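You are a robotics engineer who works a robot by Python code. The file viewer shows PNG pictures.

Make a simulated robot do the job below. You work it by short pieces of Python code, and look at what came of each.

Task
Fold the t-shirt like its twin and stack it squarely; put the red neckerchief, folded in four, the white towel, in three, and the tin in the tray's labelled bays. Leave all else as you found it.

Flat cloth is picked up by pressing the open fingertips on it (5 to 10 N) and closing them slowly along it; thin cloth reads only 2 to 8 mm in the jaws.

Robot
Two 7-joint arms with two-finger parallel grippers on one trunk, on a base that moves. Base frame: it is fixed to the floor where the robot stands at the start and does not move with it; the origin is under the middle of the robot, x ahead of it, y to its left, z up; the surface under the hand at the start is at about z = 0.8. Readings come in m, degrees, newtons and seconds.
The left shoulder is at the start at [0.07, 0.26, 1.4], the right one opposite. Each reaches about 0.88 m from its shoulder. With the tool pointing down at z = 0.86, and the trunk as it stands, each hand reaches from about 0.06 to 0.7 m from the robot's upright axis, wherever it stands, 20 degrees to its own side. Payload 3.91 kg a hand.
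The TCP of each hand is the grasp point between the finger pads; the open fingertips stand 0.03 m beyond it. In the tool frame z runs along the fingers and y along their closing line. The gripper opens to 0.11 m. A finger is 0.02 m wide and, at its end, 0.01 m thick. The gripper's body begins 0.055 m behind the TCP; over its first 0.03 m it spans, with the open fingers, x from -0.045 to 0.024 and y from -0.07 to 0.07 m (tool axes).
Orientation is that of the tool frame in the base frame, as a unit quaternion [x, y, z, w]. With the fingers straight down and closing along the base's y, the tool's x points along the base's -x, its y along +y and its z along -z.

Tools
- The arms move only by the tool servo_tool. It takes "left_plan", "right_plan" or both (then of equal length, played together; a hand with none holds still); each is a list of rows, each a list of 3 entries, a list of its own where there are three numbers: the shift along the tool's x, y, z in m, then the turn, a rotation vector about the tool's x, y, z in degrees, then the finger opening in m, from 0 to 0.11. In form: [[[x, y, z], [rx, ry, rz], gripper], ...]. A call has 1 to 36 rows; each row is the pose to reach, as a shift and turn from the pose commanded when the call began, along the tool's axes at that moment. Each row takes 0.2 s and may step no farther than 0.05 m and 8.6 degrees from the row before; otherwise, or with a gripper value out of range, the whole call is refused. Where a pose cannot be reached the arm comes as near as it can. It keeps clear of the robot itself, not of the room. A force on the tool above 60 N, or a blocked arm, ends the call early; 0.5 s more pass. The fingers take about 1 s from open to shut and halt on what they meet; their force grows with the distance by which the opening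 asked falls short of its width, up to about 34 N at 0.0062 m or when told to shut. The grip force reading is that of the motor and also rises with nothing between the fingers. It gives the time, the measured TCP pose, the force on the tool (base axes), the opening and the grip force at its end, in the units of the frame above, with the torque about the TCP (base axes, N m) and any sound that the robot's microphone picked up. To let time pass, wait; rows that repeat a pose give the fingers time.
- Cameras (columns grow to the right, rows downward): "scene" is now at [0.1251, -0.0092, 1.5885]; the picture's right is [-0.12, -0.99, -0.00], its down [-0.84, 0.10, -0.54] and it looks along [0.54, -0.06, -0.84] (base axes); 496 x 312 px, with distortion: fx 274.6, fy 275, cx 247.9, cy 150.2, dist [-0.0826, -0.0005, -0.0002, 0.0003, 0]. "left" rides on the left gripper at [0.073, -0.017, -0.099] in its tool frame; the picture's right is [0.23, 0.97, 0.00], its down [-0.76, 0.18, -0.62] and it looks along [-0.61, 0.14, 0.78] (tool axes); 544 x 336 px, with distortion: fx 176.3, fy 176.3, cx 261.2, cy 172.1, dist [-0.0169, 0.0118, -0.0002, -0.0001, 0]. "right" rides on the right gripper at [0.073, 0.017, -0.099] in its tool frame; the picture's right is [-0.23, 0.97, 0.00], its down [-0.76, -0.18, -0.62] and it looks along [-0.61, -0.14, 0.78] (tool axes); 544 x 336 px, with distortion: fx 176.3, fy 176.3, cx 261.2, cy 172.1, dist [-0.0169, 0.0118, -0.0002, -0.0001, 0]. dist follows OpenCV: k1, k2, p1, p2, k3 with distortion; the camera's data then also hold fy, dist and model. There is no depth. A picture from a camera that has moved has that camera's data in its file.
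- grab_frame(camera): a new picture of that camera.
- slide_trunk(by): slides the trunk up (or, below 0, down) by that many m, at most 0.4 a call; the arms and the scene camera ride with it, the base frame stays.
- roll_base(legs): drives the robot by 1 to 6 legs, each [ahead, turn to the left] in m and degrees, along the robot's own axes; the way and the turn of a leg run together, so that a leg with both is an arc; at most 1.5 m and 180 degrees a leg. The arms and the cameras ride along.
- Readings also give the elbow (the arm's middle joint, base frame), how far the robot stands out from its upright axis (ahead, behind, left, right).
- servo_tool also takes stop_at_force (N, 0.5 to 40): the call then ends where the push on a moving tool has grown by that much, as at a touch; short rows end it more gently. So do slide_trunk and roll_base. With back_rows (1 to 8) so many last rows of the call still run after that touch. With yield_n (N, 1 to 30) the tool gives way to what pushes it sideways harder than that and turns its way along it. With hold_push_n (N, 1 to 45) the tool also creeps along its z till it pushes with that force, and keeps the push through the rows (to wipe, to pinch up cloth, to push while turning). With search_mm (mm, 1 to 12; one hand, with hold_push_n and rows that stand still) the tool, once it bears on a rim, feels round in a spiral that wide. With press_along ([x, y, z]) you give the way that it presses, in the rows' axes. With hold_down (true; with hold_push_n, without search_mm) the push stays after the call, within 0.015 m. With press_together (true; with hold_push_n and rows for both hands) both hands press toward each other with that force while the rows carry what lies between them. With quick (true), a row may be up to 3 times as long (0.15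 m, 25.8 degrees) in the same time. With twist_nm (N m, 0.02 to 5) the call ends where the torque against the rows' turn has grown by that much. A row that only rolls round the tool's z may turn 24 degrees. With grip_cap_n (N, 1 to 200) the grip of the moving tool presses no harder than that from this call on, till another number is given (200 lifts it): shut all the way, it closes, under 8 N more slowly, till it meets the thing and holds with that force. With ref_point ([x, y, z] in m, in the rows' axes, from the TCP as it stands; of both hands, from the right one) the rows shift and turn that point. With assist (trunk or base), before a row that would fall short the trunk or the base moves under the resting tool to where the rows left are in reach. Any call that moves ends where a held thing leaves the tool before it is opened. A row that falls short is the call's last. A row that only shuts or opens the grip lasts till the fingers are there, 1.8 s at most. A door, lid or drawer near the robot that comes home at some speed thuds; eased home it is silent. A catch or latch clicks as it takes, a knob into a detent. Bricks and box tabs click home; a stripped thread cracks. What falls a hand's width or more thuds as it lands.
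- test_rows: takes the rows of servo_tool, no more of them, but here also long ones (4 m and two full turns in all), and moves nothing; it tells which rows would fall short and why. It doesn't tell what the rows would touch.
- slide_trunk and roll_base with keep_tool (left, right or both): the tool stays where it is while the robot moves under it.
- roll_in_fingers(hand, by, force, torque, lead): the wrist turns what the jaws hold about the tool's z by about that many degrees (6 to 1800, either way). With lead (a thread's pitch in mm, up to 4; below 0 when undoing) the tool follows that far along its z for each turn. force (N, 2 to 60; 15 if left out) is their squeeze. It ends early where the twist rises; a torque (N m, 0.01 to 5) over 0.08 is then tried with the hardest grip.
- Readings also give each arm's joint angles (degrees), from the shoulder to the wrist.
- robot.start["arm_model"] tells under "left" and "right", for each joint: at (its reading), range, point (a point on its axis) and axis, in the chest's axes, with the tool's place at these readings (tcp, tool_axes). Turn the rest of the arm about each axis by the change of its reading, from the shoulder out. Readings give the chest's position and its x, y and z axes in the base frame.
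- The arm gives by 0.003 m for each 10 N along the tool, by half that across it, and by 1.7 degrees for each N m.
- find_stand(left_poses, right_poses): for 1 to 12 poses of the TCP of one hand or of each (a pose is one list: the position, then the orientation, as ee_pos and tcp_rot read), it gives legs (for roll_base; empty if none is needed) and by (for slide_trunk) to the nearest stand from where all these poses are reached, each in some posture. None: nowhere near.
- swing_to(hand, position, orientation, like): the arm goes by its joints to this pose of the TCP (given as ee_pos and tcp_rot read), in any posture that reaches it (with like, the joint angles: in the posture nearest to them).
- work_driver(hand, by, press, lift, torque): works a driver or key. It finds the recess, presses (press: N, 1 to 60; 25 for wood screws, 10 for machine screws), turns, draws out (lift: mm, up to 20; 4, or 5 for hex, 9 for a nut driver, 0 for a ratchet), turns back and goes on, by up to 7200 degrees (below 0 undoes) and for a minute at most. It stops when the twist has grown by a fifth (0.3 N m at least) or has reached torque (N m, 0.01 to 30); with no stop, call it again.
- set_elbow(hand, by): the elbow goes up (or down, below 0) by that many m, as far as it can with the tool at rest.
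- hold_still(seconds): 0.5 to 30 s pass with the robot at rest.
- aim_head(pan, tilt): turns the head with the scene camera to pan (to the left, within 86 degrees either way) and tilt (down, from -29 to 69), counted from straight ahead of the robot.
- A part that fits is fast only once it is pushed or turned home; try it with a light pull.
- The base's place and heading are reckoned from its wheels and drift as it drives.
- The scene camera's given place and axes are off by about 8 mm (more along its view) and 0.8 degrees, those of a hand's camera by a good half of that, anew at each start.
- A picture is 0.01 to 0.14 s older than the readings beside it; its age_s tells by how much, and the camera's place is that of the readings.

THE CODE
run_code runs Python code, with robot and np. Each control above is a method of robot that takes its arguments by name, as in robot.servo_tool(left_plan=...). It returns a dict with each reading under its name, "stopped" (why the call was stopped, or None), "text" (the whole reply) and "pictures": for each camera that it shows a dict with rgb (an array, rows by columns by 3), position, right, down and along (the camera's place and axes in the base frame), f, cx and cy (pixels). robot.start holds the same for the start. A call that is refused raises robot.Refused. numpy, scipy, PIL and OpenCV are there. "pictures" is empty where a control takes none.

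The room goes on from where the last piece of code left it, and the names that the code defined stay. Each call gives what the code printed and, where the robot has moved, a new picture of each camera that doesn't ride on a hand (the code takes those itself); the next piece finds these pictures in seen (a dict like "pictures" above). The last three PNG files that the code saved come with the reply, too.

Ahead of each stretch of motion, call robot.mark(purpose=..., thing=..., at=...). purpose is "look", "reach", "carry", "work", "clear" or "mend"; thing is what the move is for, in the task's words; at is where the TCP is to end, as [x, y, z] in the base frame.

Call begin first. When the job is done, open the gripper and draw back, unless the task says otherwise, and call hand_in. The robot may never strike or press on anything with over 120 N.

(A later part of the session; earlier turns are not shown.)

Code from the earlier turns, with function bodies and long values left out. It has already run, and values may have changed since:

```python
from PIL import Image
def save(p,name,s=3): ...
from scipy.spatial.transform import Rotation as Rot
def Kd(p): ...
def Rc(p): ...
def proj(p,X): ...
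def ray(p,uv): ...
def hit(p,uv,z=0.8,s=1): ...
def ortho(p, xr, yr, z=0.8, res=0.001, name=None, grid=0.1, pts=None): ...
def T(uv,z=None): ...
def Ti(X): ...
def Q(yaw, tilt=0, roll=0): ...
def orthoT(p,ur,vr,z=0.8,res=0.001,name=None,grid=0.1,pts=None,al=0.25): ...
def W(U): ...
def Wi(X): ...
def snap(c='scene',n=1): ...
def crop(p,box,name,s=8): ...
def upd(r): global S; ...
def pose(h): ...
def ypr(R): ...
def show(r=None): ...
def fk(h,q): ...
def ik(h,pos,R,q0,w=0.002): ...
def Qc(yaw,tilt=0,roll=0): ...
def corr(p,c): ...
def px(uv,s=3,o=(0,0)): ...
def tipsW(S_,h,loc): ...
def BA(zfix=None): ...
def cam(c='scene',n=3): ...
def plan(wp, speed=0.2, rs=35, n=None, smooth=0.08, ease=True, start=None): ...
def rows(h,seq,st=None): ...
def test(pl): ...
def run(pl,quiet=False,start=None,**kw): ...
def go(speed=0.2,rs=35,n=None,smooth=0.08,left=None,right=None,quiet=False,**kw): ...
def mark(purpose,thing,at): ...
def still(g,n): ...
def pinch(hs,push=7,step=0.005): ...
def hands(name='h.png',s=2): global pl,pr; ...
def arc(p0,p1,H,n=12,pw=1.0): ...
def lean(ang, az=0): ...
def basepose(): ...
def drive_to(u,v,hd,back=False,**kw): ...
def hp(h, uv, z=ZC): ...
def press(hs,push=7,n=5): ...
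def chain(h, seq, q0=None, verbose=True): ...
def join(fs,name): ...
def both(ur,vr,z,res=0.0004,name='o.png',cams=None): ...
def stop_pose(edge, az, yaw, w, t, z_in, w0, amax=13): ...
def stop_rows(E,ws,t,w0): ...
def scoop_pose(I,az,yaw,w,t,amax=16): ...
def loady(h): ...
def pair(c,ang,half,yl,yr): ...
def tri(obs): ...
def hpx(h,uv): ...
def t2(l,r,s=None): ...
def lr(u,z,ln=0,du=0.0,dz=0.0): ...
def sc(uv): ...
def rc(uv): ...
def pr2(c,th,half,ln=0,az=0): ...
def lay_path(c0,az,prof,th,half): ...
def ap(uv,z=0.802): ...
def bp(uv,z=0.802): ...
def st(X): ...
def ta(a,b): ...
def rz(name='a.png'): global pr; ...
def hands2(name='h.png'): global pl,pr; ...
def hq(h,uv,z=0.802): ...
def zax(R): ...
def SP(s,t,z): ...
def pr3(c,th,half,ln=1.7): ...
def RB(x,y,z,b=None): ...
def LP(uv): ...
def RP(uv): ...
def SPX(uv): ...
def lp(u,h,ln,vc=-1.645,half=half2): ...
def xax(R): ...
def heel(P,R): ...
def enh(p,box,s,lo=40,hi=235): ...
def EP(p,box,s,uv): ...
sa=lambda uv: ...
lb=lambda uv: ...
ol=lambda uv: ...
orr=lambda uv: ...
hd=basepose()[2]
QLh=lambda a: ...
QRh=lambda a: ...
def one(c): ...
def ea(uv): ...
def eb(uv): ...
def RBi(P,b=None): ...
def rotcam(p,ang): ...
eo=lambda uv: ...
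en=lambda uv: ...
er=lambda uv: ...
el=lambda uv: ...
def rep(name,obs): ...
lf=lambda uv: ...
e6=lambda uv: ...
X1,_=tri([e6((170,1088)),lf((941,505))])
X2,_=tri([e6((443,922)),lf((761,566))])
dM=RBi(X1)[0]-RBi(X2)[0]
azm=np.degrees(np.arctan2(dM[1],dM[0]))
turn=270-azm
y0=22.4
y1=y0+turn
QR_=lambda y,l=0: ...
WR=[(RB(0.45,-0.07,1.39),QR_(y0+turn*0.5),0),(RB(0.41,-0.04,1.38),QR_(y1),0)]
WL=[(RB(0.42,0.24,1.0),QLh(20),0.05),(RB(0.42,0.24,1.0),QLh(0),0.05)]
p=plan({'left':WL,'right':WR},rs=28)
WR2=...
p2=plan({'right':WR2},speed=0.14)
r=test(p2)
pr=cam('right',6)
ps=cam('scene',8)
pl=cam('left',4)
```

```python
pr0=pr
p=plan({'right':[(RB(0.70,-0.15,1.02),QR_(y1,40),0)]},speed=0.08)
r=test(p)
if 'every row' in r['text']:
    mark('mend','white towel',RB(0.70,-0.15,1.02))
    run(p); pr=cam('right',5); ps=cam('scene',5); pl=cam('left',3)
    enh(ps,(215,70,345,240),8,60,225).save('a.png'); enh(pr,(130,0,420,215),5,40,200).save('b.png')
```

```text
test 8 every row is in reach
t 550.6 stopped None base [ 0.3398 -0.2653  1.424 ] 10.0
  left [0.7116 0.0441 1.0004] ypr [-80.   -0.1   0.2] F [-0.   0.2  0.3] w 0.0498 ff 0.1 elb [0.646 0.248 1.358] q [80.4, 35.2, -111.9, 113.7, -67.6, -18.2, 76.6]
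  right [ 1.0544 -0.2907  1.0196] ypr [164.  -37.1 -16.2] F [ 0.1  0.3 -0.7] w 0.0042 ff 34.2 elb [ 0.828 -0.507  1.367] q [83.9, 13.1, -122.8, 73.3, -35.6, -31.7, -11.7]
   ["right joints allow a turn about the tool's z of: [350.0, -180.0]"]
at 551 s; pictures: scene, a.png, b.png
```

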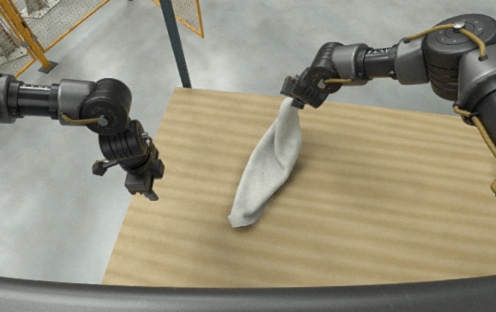

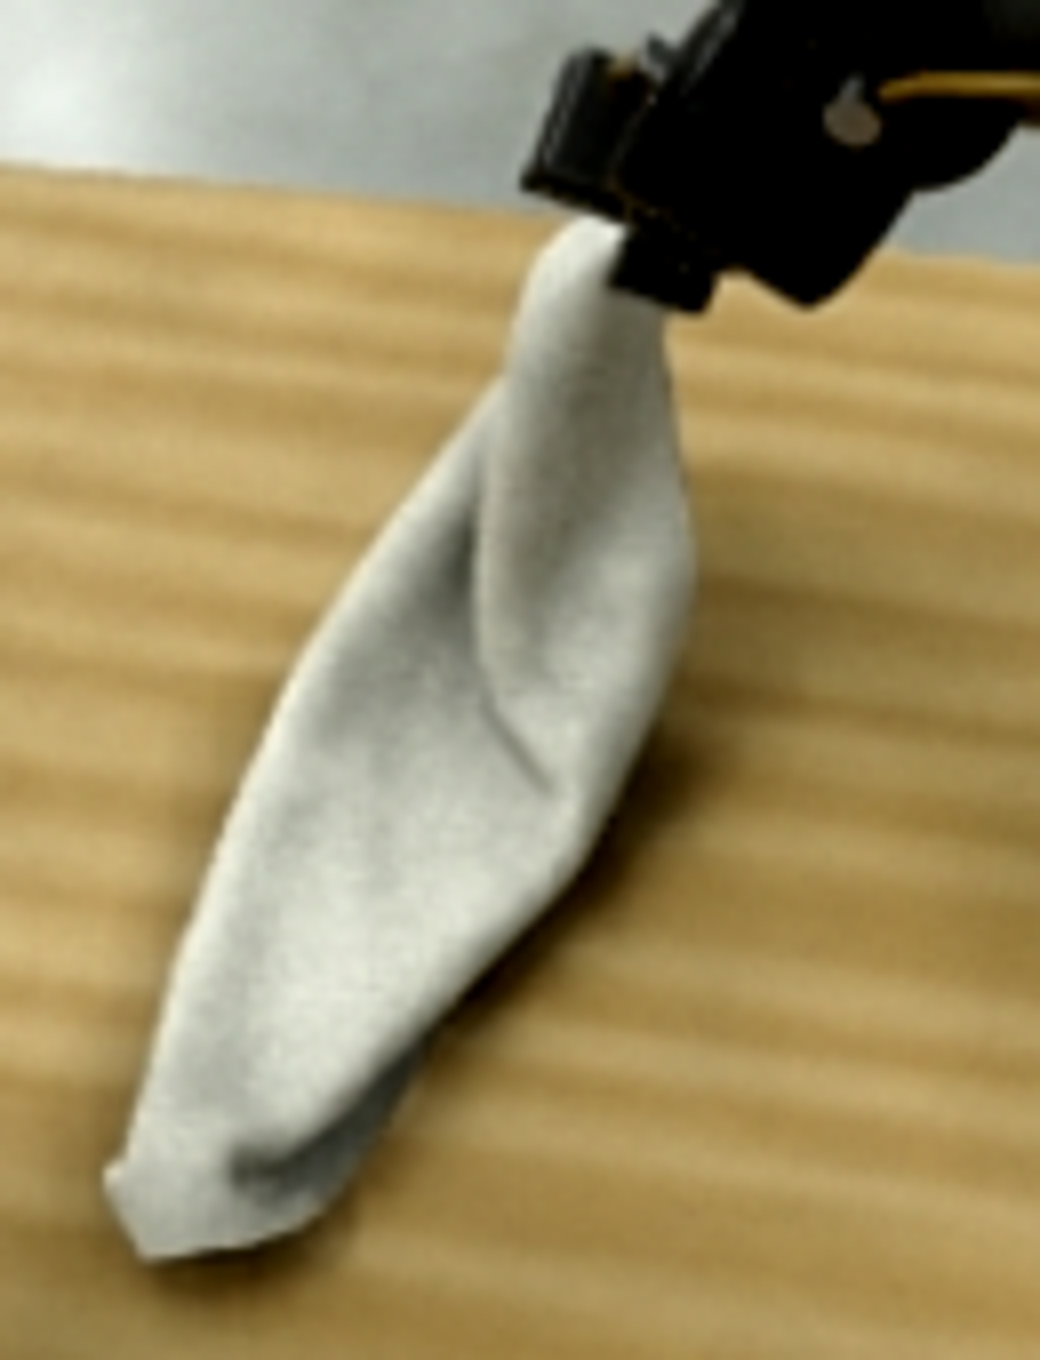

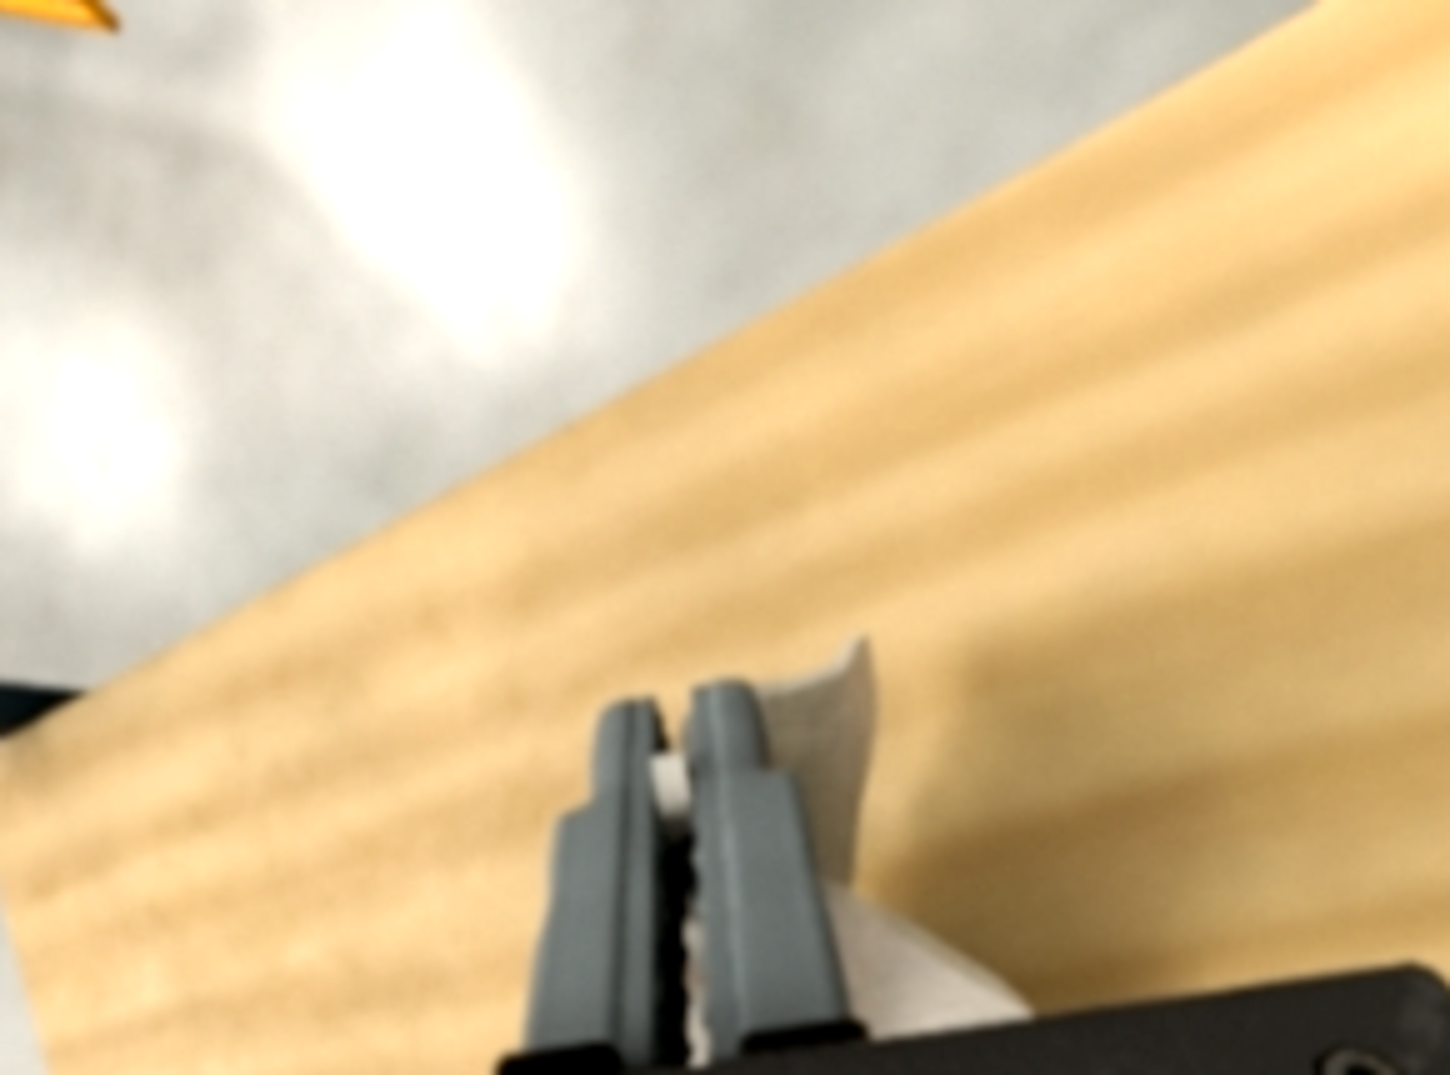

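```python
def QF(y,l): return lean(l,hd+y-180)*Q(hd+y)   # fingers lean toward the camera side's azimuth
WR=[(RB(0.60,-0.14,1.17),lean(48,hd+5)*Q(hd+175),0),(RB(0.52,-0.11,1.30),QF(215,58),0),(RB(0.48,-0.09,1.37),QF(270,65),0)]
p=plan({'right':WR},speed=0.13,rs=24)
r=test(p)
if 'every row' in r['text']:
    mark('mend','white towel',WR[-1][0])
    run(p); r=upd(robot.hold_still(seconds=2))
    pr=cam('right',2); ps=cam('scene',2); pl=cam('left',2)
    enh(ps,(205,15,365,230),6,60,215).save('a.png'); enh(pr,(130,0,420,215),4,40,200).save('b.png')
```

```text
test 29 every row is in reach
t 556.8 stopped None base [ 0.3397 -0.2654  1.4235] 10.0
  left [0.7116 0.044  1.0005] ypr [-80.   -0.1   0.2] F [0.1 0.2 0.3] w 0.0498 ff 0.1 elb [0.646 0.248 1.358] q [80.5, 35.2, -111.9, 113.7, -67.6, -18.1, 76.7]
  right [ 0.829  -0.2708  1.3704] ypr [-80.6 -65.2  -0.5] F [ 0.1  0.4 -1. ] w 0.0036 ff 34.2 elb [ 0.755 -0.728  1.494] q [106.6, 49.1, -102.4, 117.7, -18.1, 24.2, -90.1]
   ["right joints allow a turn about the tool's z of: [260.0, -80.0]"]
at 561 s; pictures: scene, a.png, b.png
```

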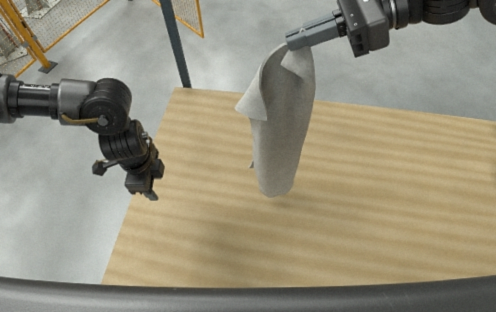

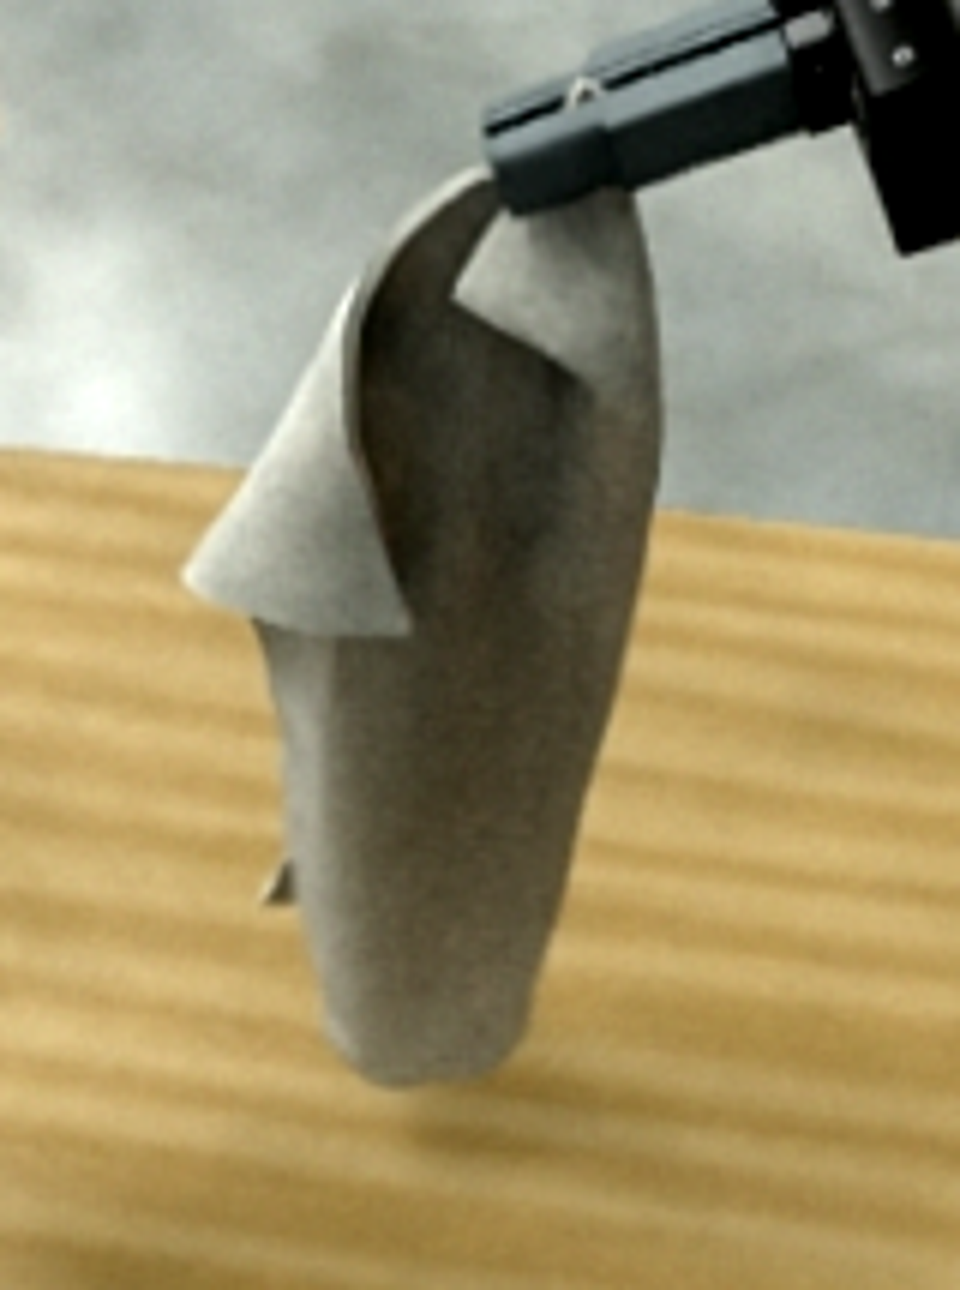

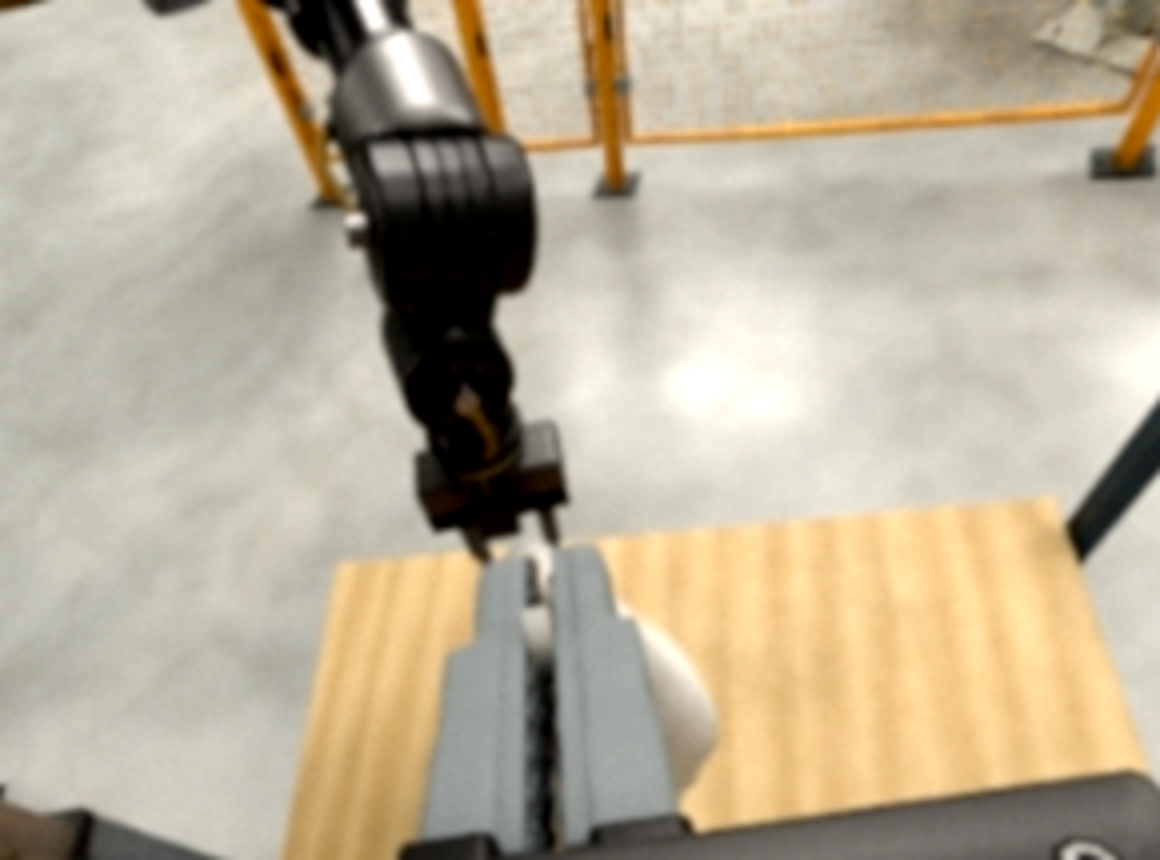

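```python
psA=ps; TcA=pose('right')[0]
def QG(az,l): return lean(l,hd+az)*Q(hd+az)   # left hand: fingers toward azimuth az, camera below
WR=[(RB(0.58,-0.09,1.38),QF(228,65),0),(RB(0.67,-0.09,1.38),QF(185,65),0)]
WL=[(RB(0.46,0.19,1.06),QG(-65,40),0.05),(RB(0.50,0.10,1.13),QG(-40,75),0.05)]
p=plan({'left':WL,'right':WR},speed=0.13,rs=22)
r=test(p)
if 'every row' in r['text']:
    mark('reach','white towel',RB(0.62,0.0,1.17))
    run(p); r=upd(robot.hold_still(seconds=2))
    pr=cam('right',2); ps=cam('scene',2); pl=cam('left',2)
    enh(ps,(170,15,350,200),6,60,215).save('a.png'); Image.fromarray(pl['rgb'][::-1,::-1]).resize((544*3,336*3),Image.LANCZOS).save('c.png')
```

```text
test 23 every row is in reach
t 566.2 stopped None base [ 0.3399 -0.2659  1.4237] 10.0
  left [ 0.8154 -0.0803  1.1298] ypr [-29.7  74.9  -0.3] F [0.9 0.2 0. ] w 0.0498 ff 0.0 elb [0.517 0.282 1.217] q [43.5, 45.7, -87.9, 124.2, 23.4, -34.7, 46.3]
  right [ 1.0149 -0.2385  1.3812] ypr [-164.3  -65.2    0.5] F [-0.1  0.1 -1.2] w 0.0032 ff 33.7 elb [ 0.798 -0.528  1.58 ] q [116.3, 16.0, -107.6, 104.6, -64.4, -42.7, -9.9]
   ["left joints allow a turn about the tool's z of: [220.0, -120.0]", "right joints allow a turn about the tool's z of: [190.0, -180.0]"]
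at 571 s; pictures: scene, a.png, c.png
```

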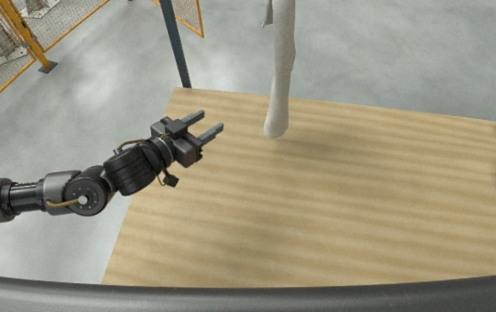

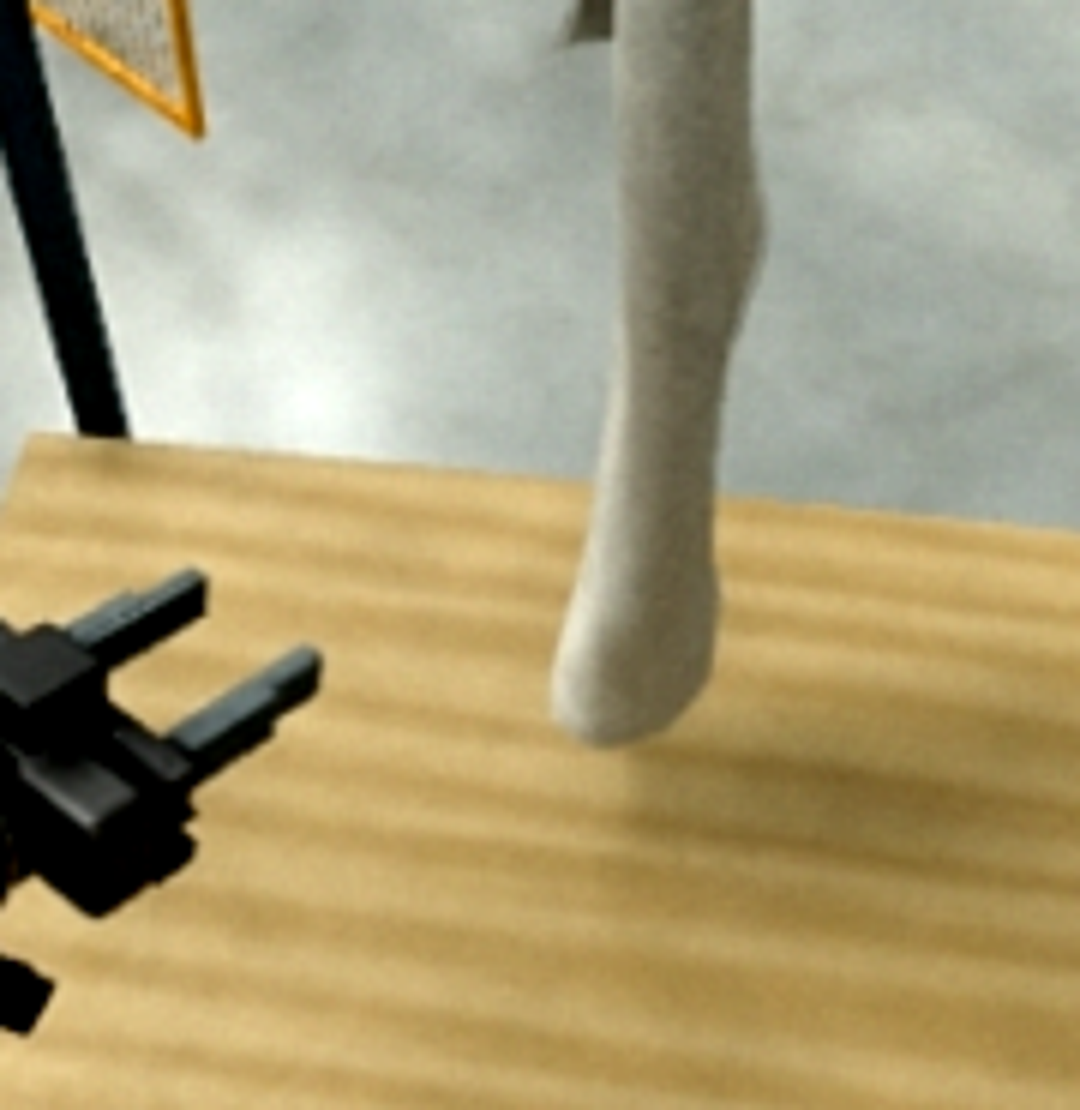

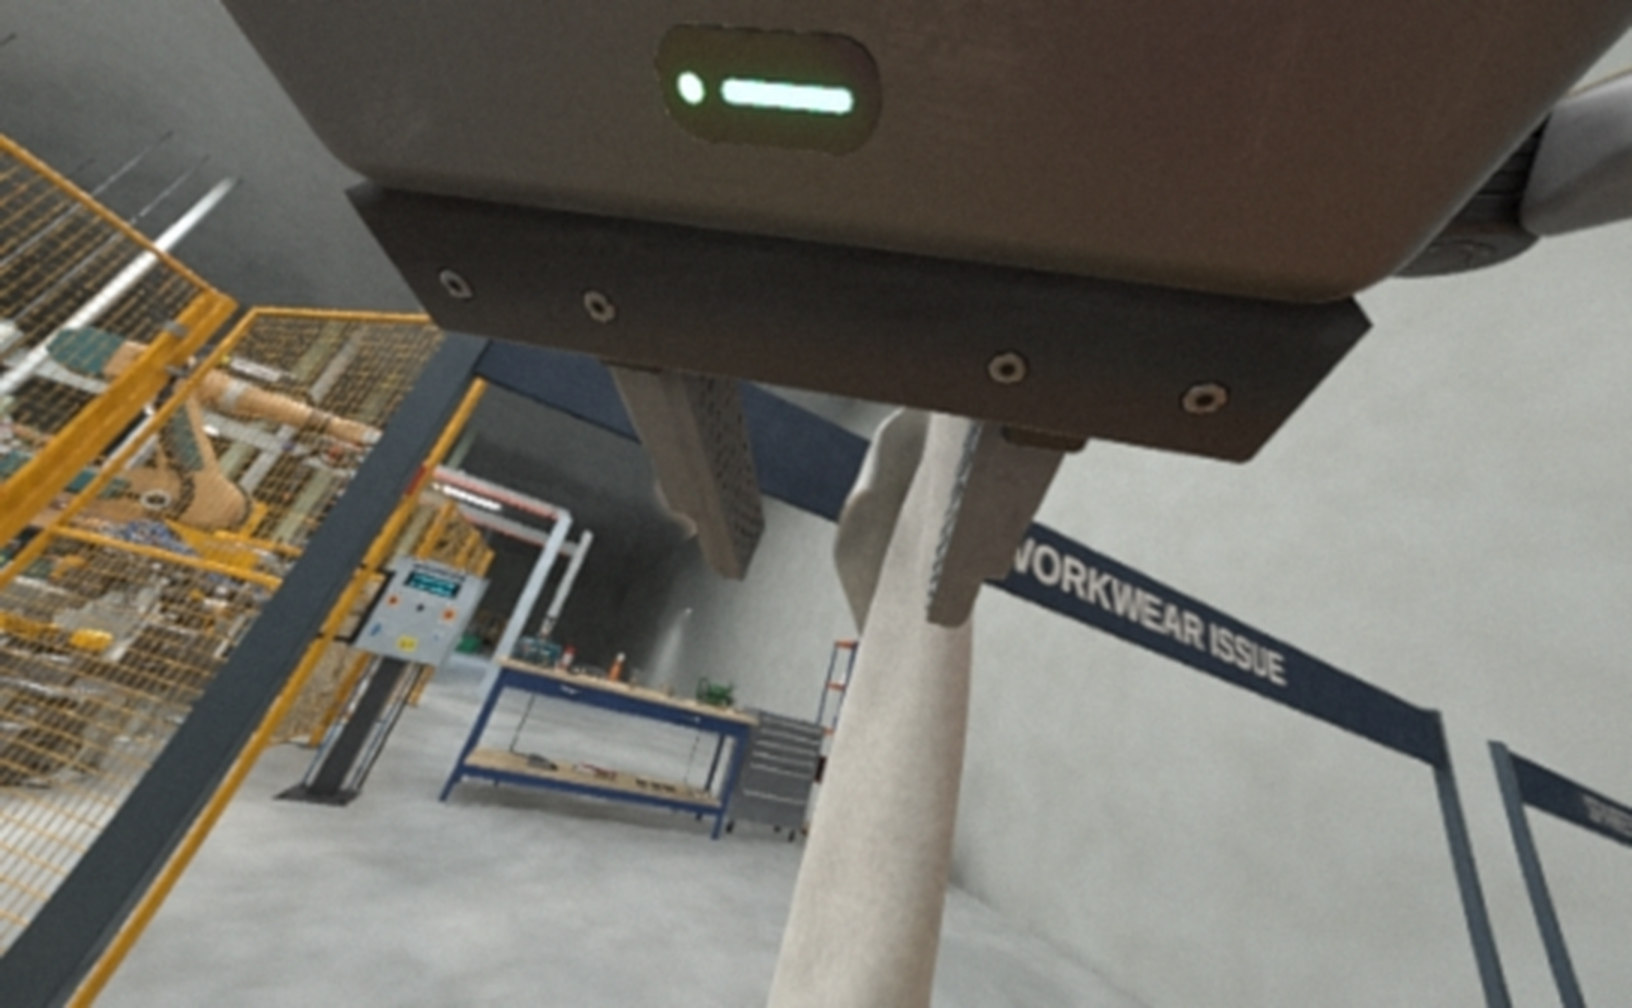

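```python
TcB=pose('right')[0]
def movecam(p,ang,c0,c1):
    Rz=Rot.from_euler('z',ang,degrees=True); q=dict(p)
    q['position']=Rz.apply(np.array(p['position'])-W(c0))+W(c1)
    for k in ('right','down','along'): q[k]=Rz.apply(p[k])
    return q
psA2=movecam(psA,-84.5,TcA,TcB)
eA=lambda uv:EP(psA2,(205,15),6,uv); eB=lambda uv:EP(ps,(170,15),6,uv); lf=lambda uv:(pl,np.array([543,335])-((np.array(uv,float)+0.5)/3-0.5))
tipR=RBi(TcB+0.012*zax(pose('right')[1]))[0]; print(tipR)
for a_ in [(412,635),(185,578)]:
    for l_ in [(835,545),(862,628)]: rep(str(a_)+str(l_),[eA(a_),lf(l_)])
    rep(str(a_)+'scene',[eA(a_),eB((560,45))])
for l_ in [(835,545),(862,628)]: rep('scene'+str(l_),[eB((560,45)),lf(l_)])
rep('bottom',[eA((420,1085)),eB((610,745))])
enh(ps,(240,0,320,60),16,60,215).save('a.png')
im=np.clip((pl['rgb'][::-1,::-1][120:260,250:350].astype(float)-60)/170,0,1)*255; Image.fromarray(im.astype(np.uint8)).resize((900,1260),Image.BICUBIC).save('c.png')
enh(pr,(130,0,420,215),4,40,200).save('b.png')
```

```text
[ 0.68  -0.089  1.376]
(412, 635)(835, 545) [ 0.716 -0.048  1.205] dist 0.179 [0.0148, 0.0148]
(412, 635)(862, 628) [ 0.714 -0.088  1.154] dist 0.225 [0.0154, 0.0154]
(412, 635)scene [ 0.709 -0.036  1.243] dist 0.146 [0.0024, 0.0024]
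(185, 578)(835, 545) [ 0.781 -0.073  1.216] dist 0.190 [0.0009, 0.0009]
(185, 578)(862, 628) [ 0.789 -0.125  1.157] dist 0.247 [0.0025, 0.0025]
(185, 578)scene [ 0.775 -0.053  1.217] dist 0.189 [0.0158, 0.0158]
scene(835, 545) [ 0.754 -0.048  1.211] dist 0.185 [0.009, 0.009]
scene(862, 628) [ 0.767 -0.071  1.175] dist 0.220 [0.0402, 0.0402]
bottom [ 0.677 -0.079  0.811] dist 0.565 [0.0037, 0.0037]
at 571 s; pictures: a.png, c.png, b.png
```

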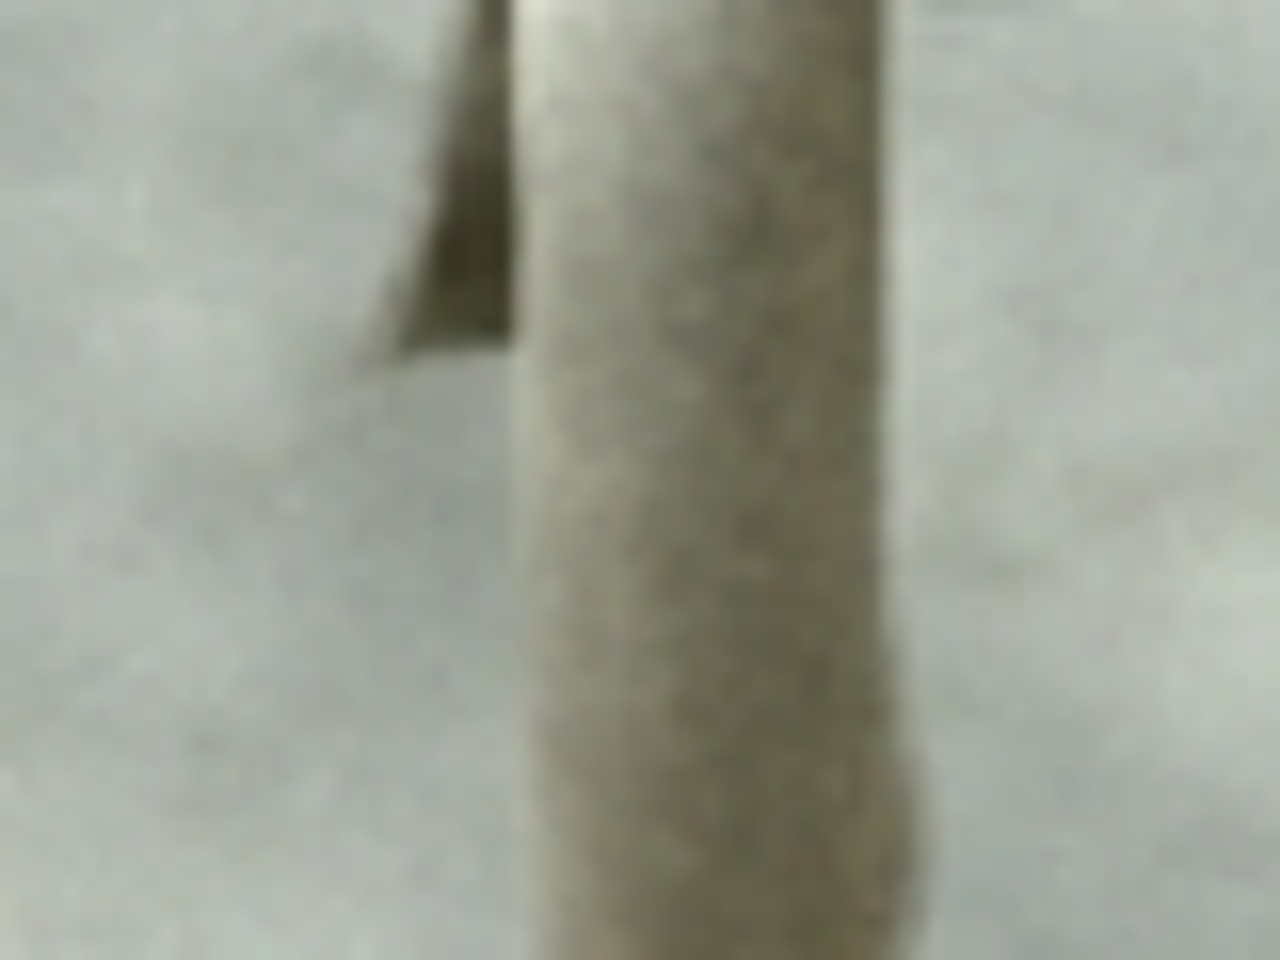

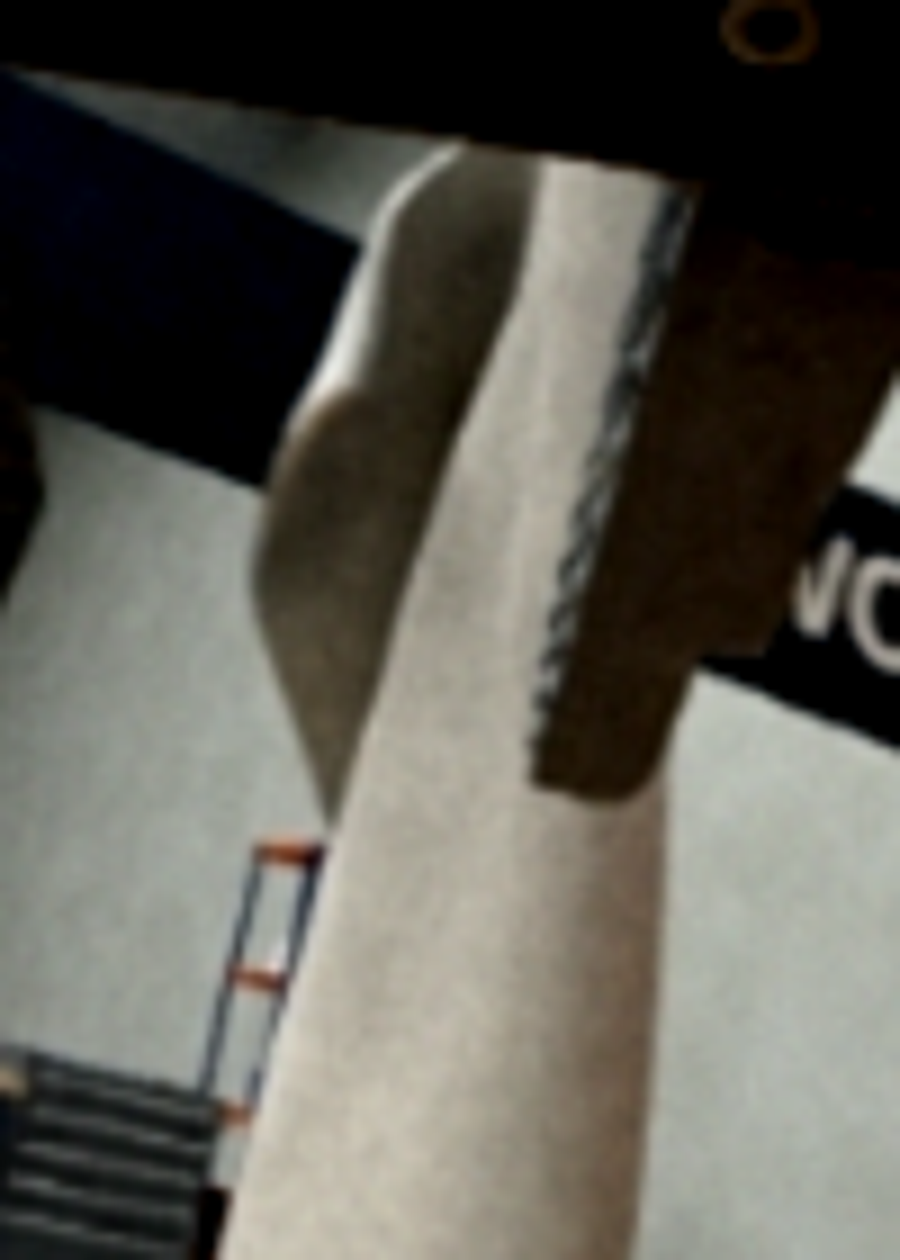

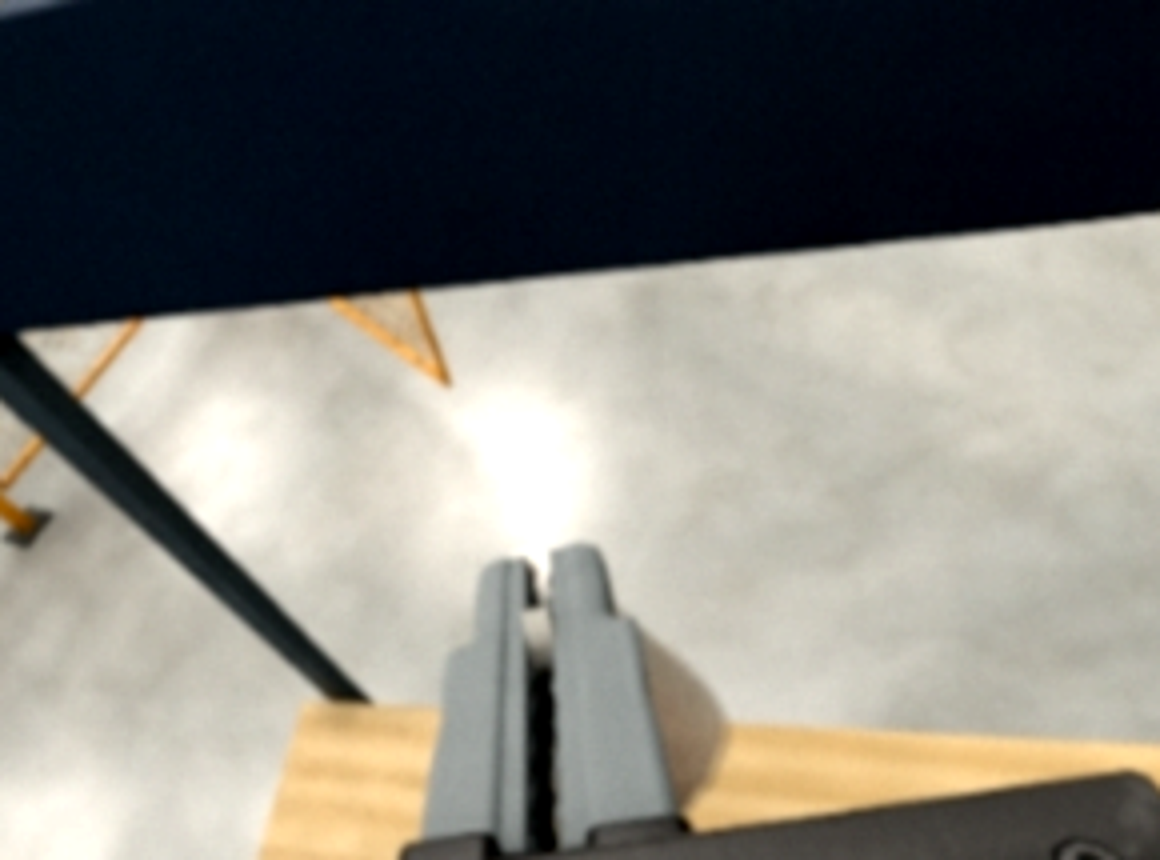

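```python
l9=lambda uv:(pl,np.array([543,335])-((np.array(uv,float)+0.5)/9-0.5+[250,120])); s16=lambda uv:EP(ps,(240,0),16,uv)
rep('N',[l9((355,388)),s16((375,362))]); rep('N',[l9((355,388)),eA((412,635))]); rep('N',[l9((355,388)),eA((412,635)),s16((375,362))])
rep('hem kink',[l9((380,230)),eA((350,440))]);rep('hem kink',[l9((380,230)),eA((355,290))]); rep('long',[l9((262,500)),eA((300,632))]); rep('long',[l9((255,580)),eA((200,595))])
az=-32; dirv=np.array([np.cos(np.radians(az)),np.sin(np.radians(az)),0])
Nn=np.array([0.709,-0.036,1.243]); Pp=Nn+[0,0,0.012]-dirv*0.075
p=plan({'left':[(RB(*(Pp-dirv*0.04-[0,0,0.03])),QG(az,85),0.035),(RB(*Pp),QG(az,88),0.03)]},speed=0.12)
r=test(p)
if 'every row' in r['text']:
    run(p); ps=cam('scene',2); pl=cam('left',2)
    enh(ps,(200,0,330,80),10,60,215).save('a.png')
    def lz(name='c.png'):
        im=np.clip((pl['rgb'][::-1,::-1][110:270,200:380].astype(float)-30)/200,0,1)*255; Image.fromarray(im.astype(np.uint8)).resize((180*7,160*7),Image.BICUBIC).save(name)
    lz()
```

```text
N [ 0.707 -0.041  1.244] dist 0.143 [0.0038, 0.0038]
N [ 0.706 -0.04   1.239] dist 0.148 [0.0037, 0.0037]
N [ 0.708 -0.039  1.242] dist 0.146 [0.005, 0.0039, 0.0036]
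hem kink [ 0.73  -0.055  1.301] dist 0.096 [0.001, 0.001]
hem kink [ 0.74  -0.075  1.322] dist 0.082 [0.0132, 0.0132]
long [ 0.743 -0.05   1.22 ] dist 0.173 [0.001, 0.001]
long [ 0.777 -0.073  1.208] dist 0.195 [0.0005, 0.0005]
test 11 every row is in reach
t 576.2 stopped None base [ 0.3398 -0.2655  1.4245] 10.0
  left [ 0.9745 -0.1506  1.2548] ypr [-22.2  87.8   0.3] F [ 1.1  0.1 -0.2] w 0.0309 ff 0.0 elb [0.64  0.182 1.235] q [57.0, 24.6, -79.3, 104.7, 21.5, -40.5, 51.7]
  right [ 1.0146 -0.2379  1.3811] ypr [-164.2  -65.2    0.4] F [ 0.2  0.3 -1.1] w 0.0032 ff 34.7 elb [ 0.798 -0.528  1.58 ] q [116.2, 16.0, -107.7, 104.6, -64.3, -42.8, -10.0]
   ["left joints allow a turn about the tool's z of: [260.0, -160.0]"]
at 577 s; pictures: scene, a.png, c.png
```

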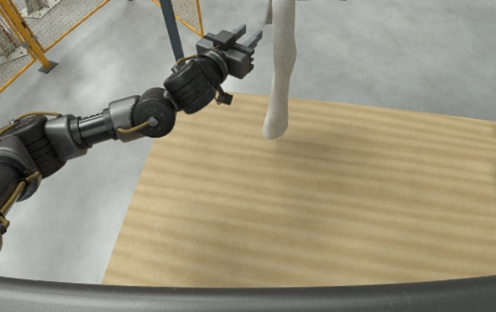

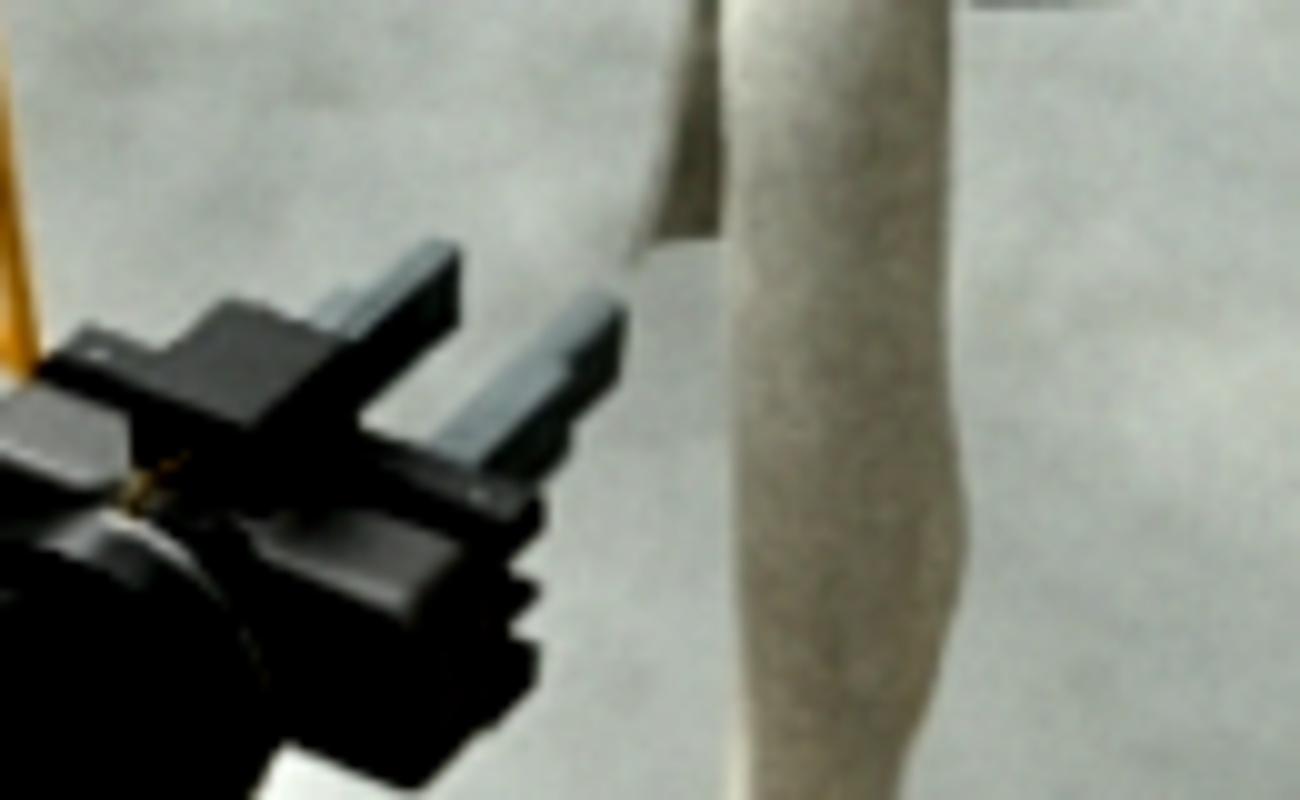

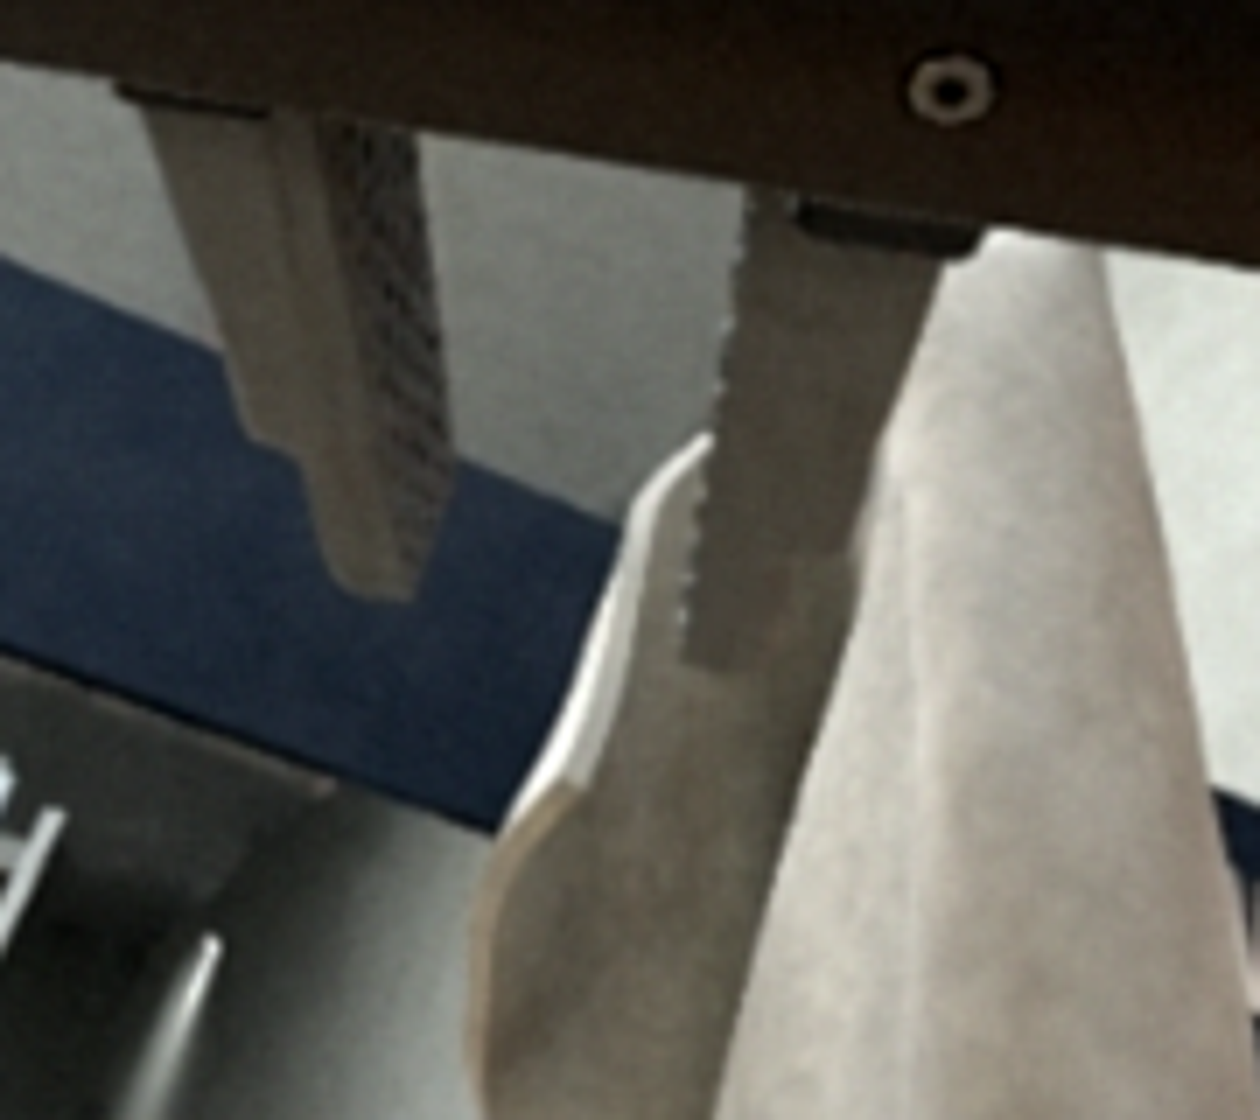

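```python
import inspect
print(Nn, dirv, az, Pp)
show()
```

```text
[ 0.709 -0.036  1.243] [ 0.848  -0.5299  0.    ] -32 [0.6454 0.0037 1.255 ]
t 576.2 stopped None base [ 0.3398 -0.2655  1.4245] 10.0
  left [ 0.9745 -0.1506  1.2548] ypr [-22.2  87.8   0.3] F [ 1.1  0.1 -0.2] w 0.0309 ff 0.0 elb [0.64  0.182 1.235] q [57.0, 24.6, -79.3, 104.7, 21.5, -40.5, 51.7]
  right [ 1.0146 -0.2379  1.3811] ypr [-164.2  -65.2    0.4] F [ 0.2  0.3 -1.1] w 0.0032 ff 34.7 elb [ 0.798 -0.528  1.58 ] q [116.2, 16.0, -107.7, 104.6, -64.3, -42.8, -10.0]
   ["left joints allow a turn about the tool's z of: [260.0, -160.0]"]
at 577 s; pictures: none, as the robot has not moved
```

```python
hands2('h.png'); lz('c.png')
ps=cam('scene'); save(ps,'s.png',3)
```

```text
at 577 s; pictures: h.png, c.png, s.png
```

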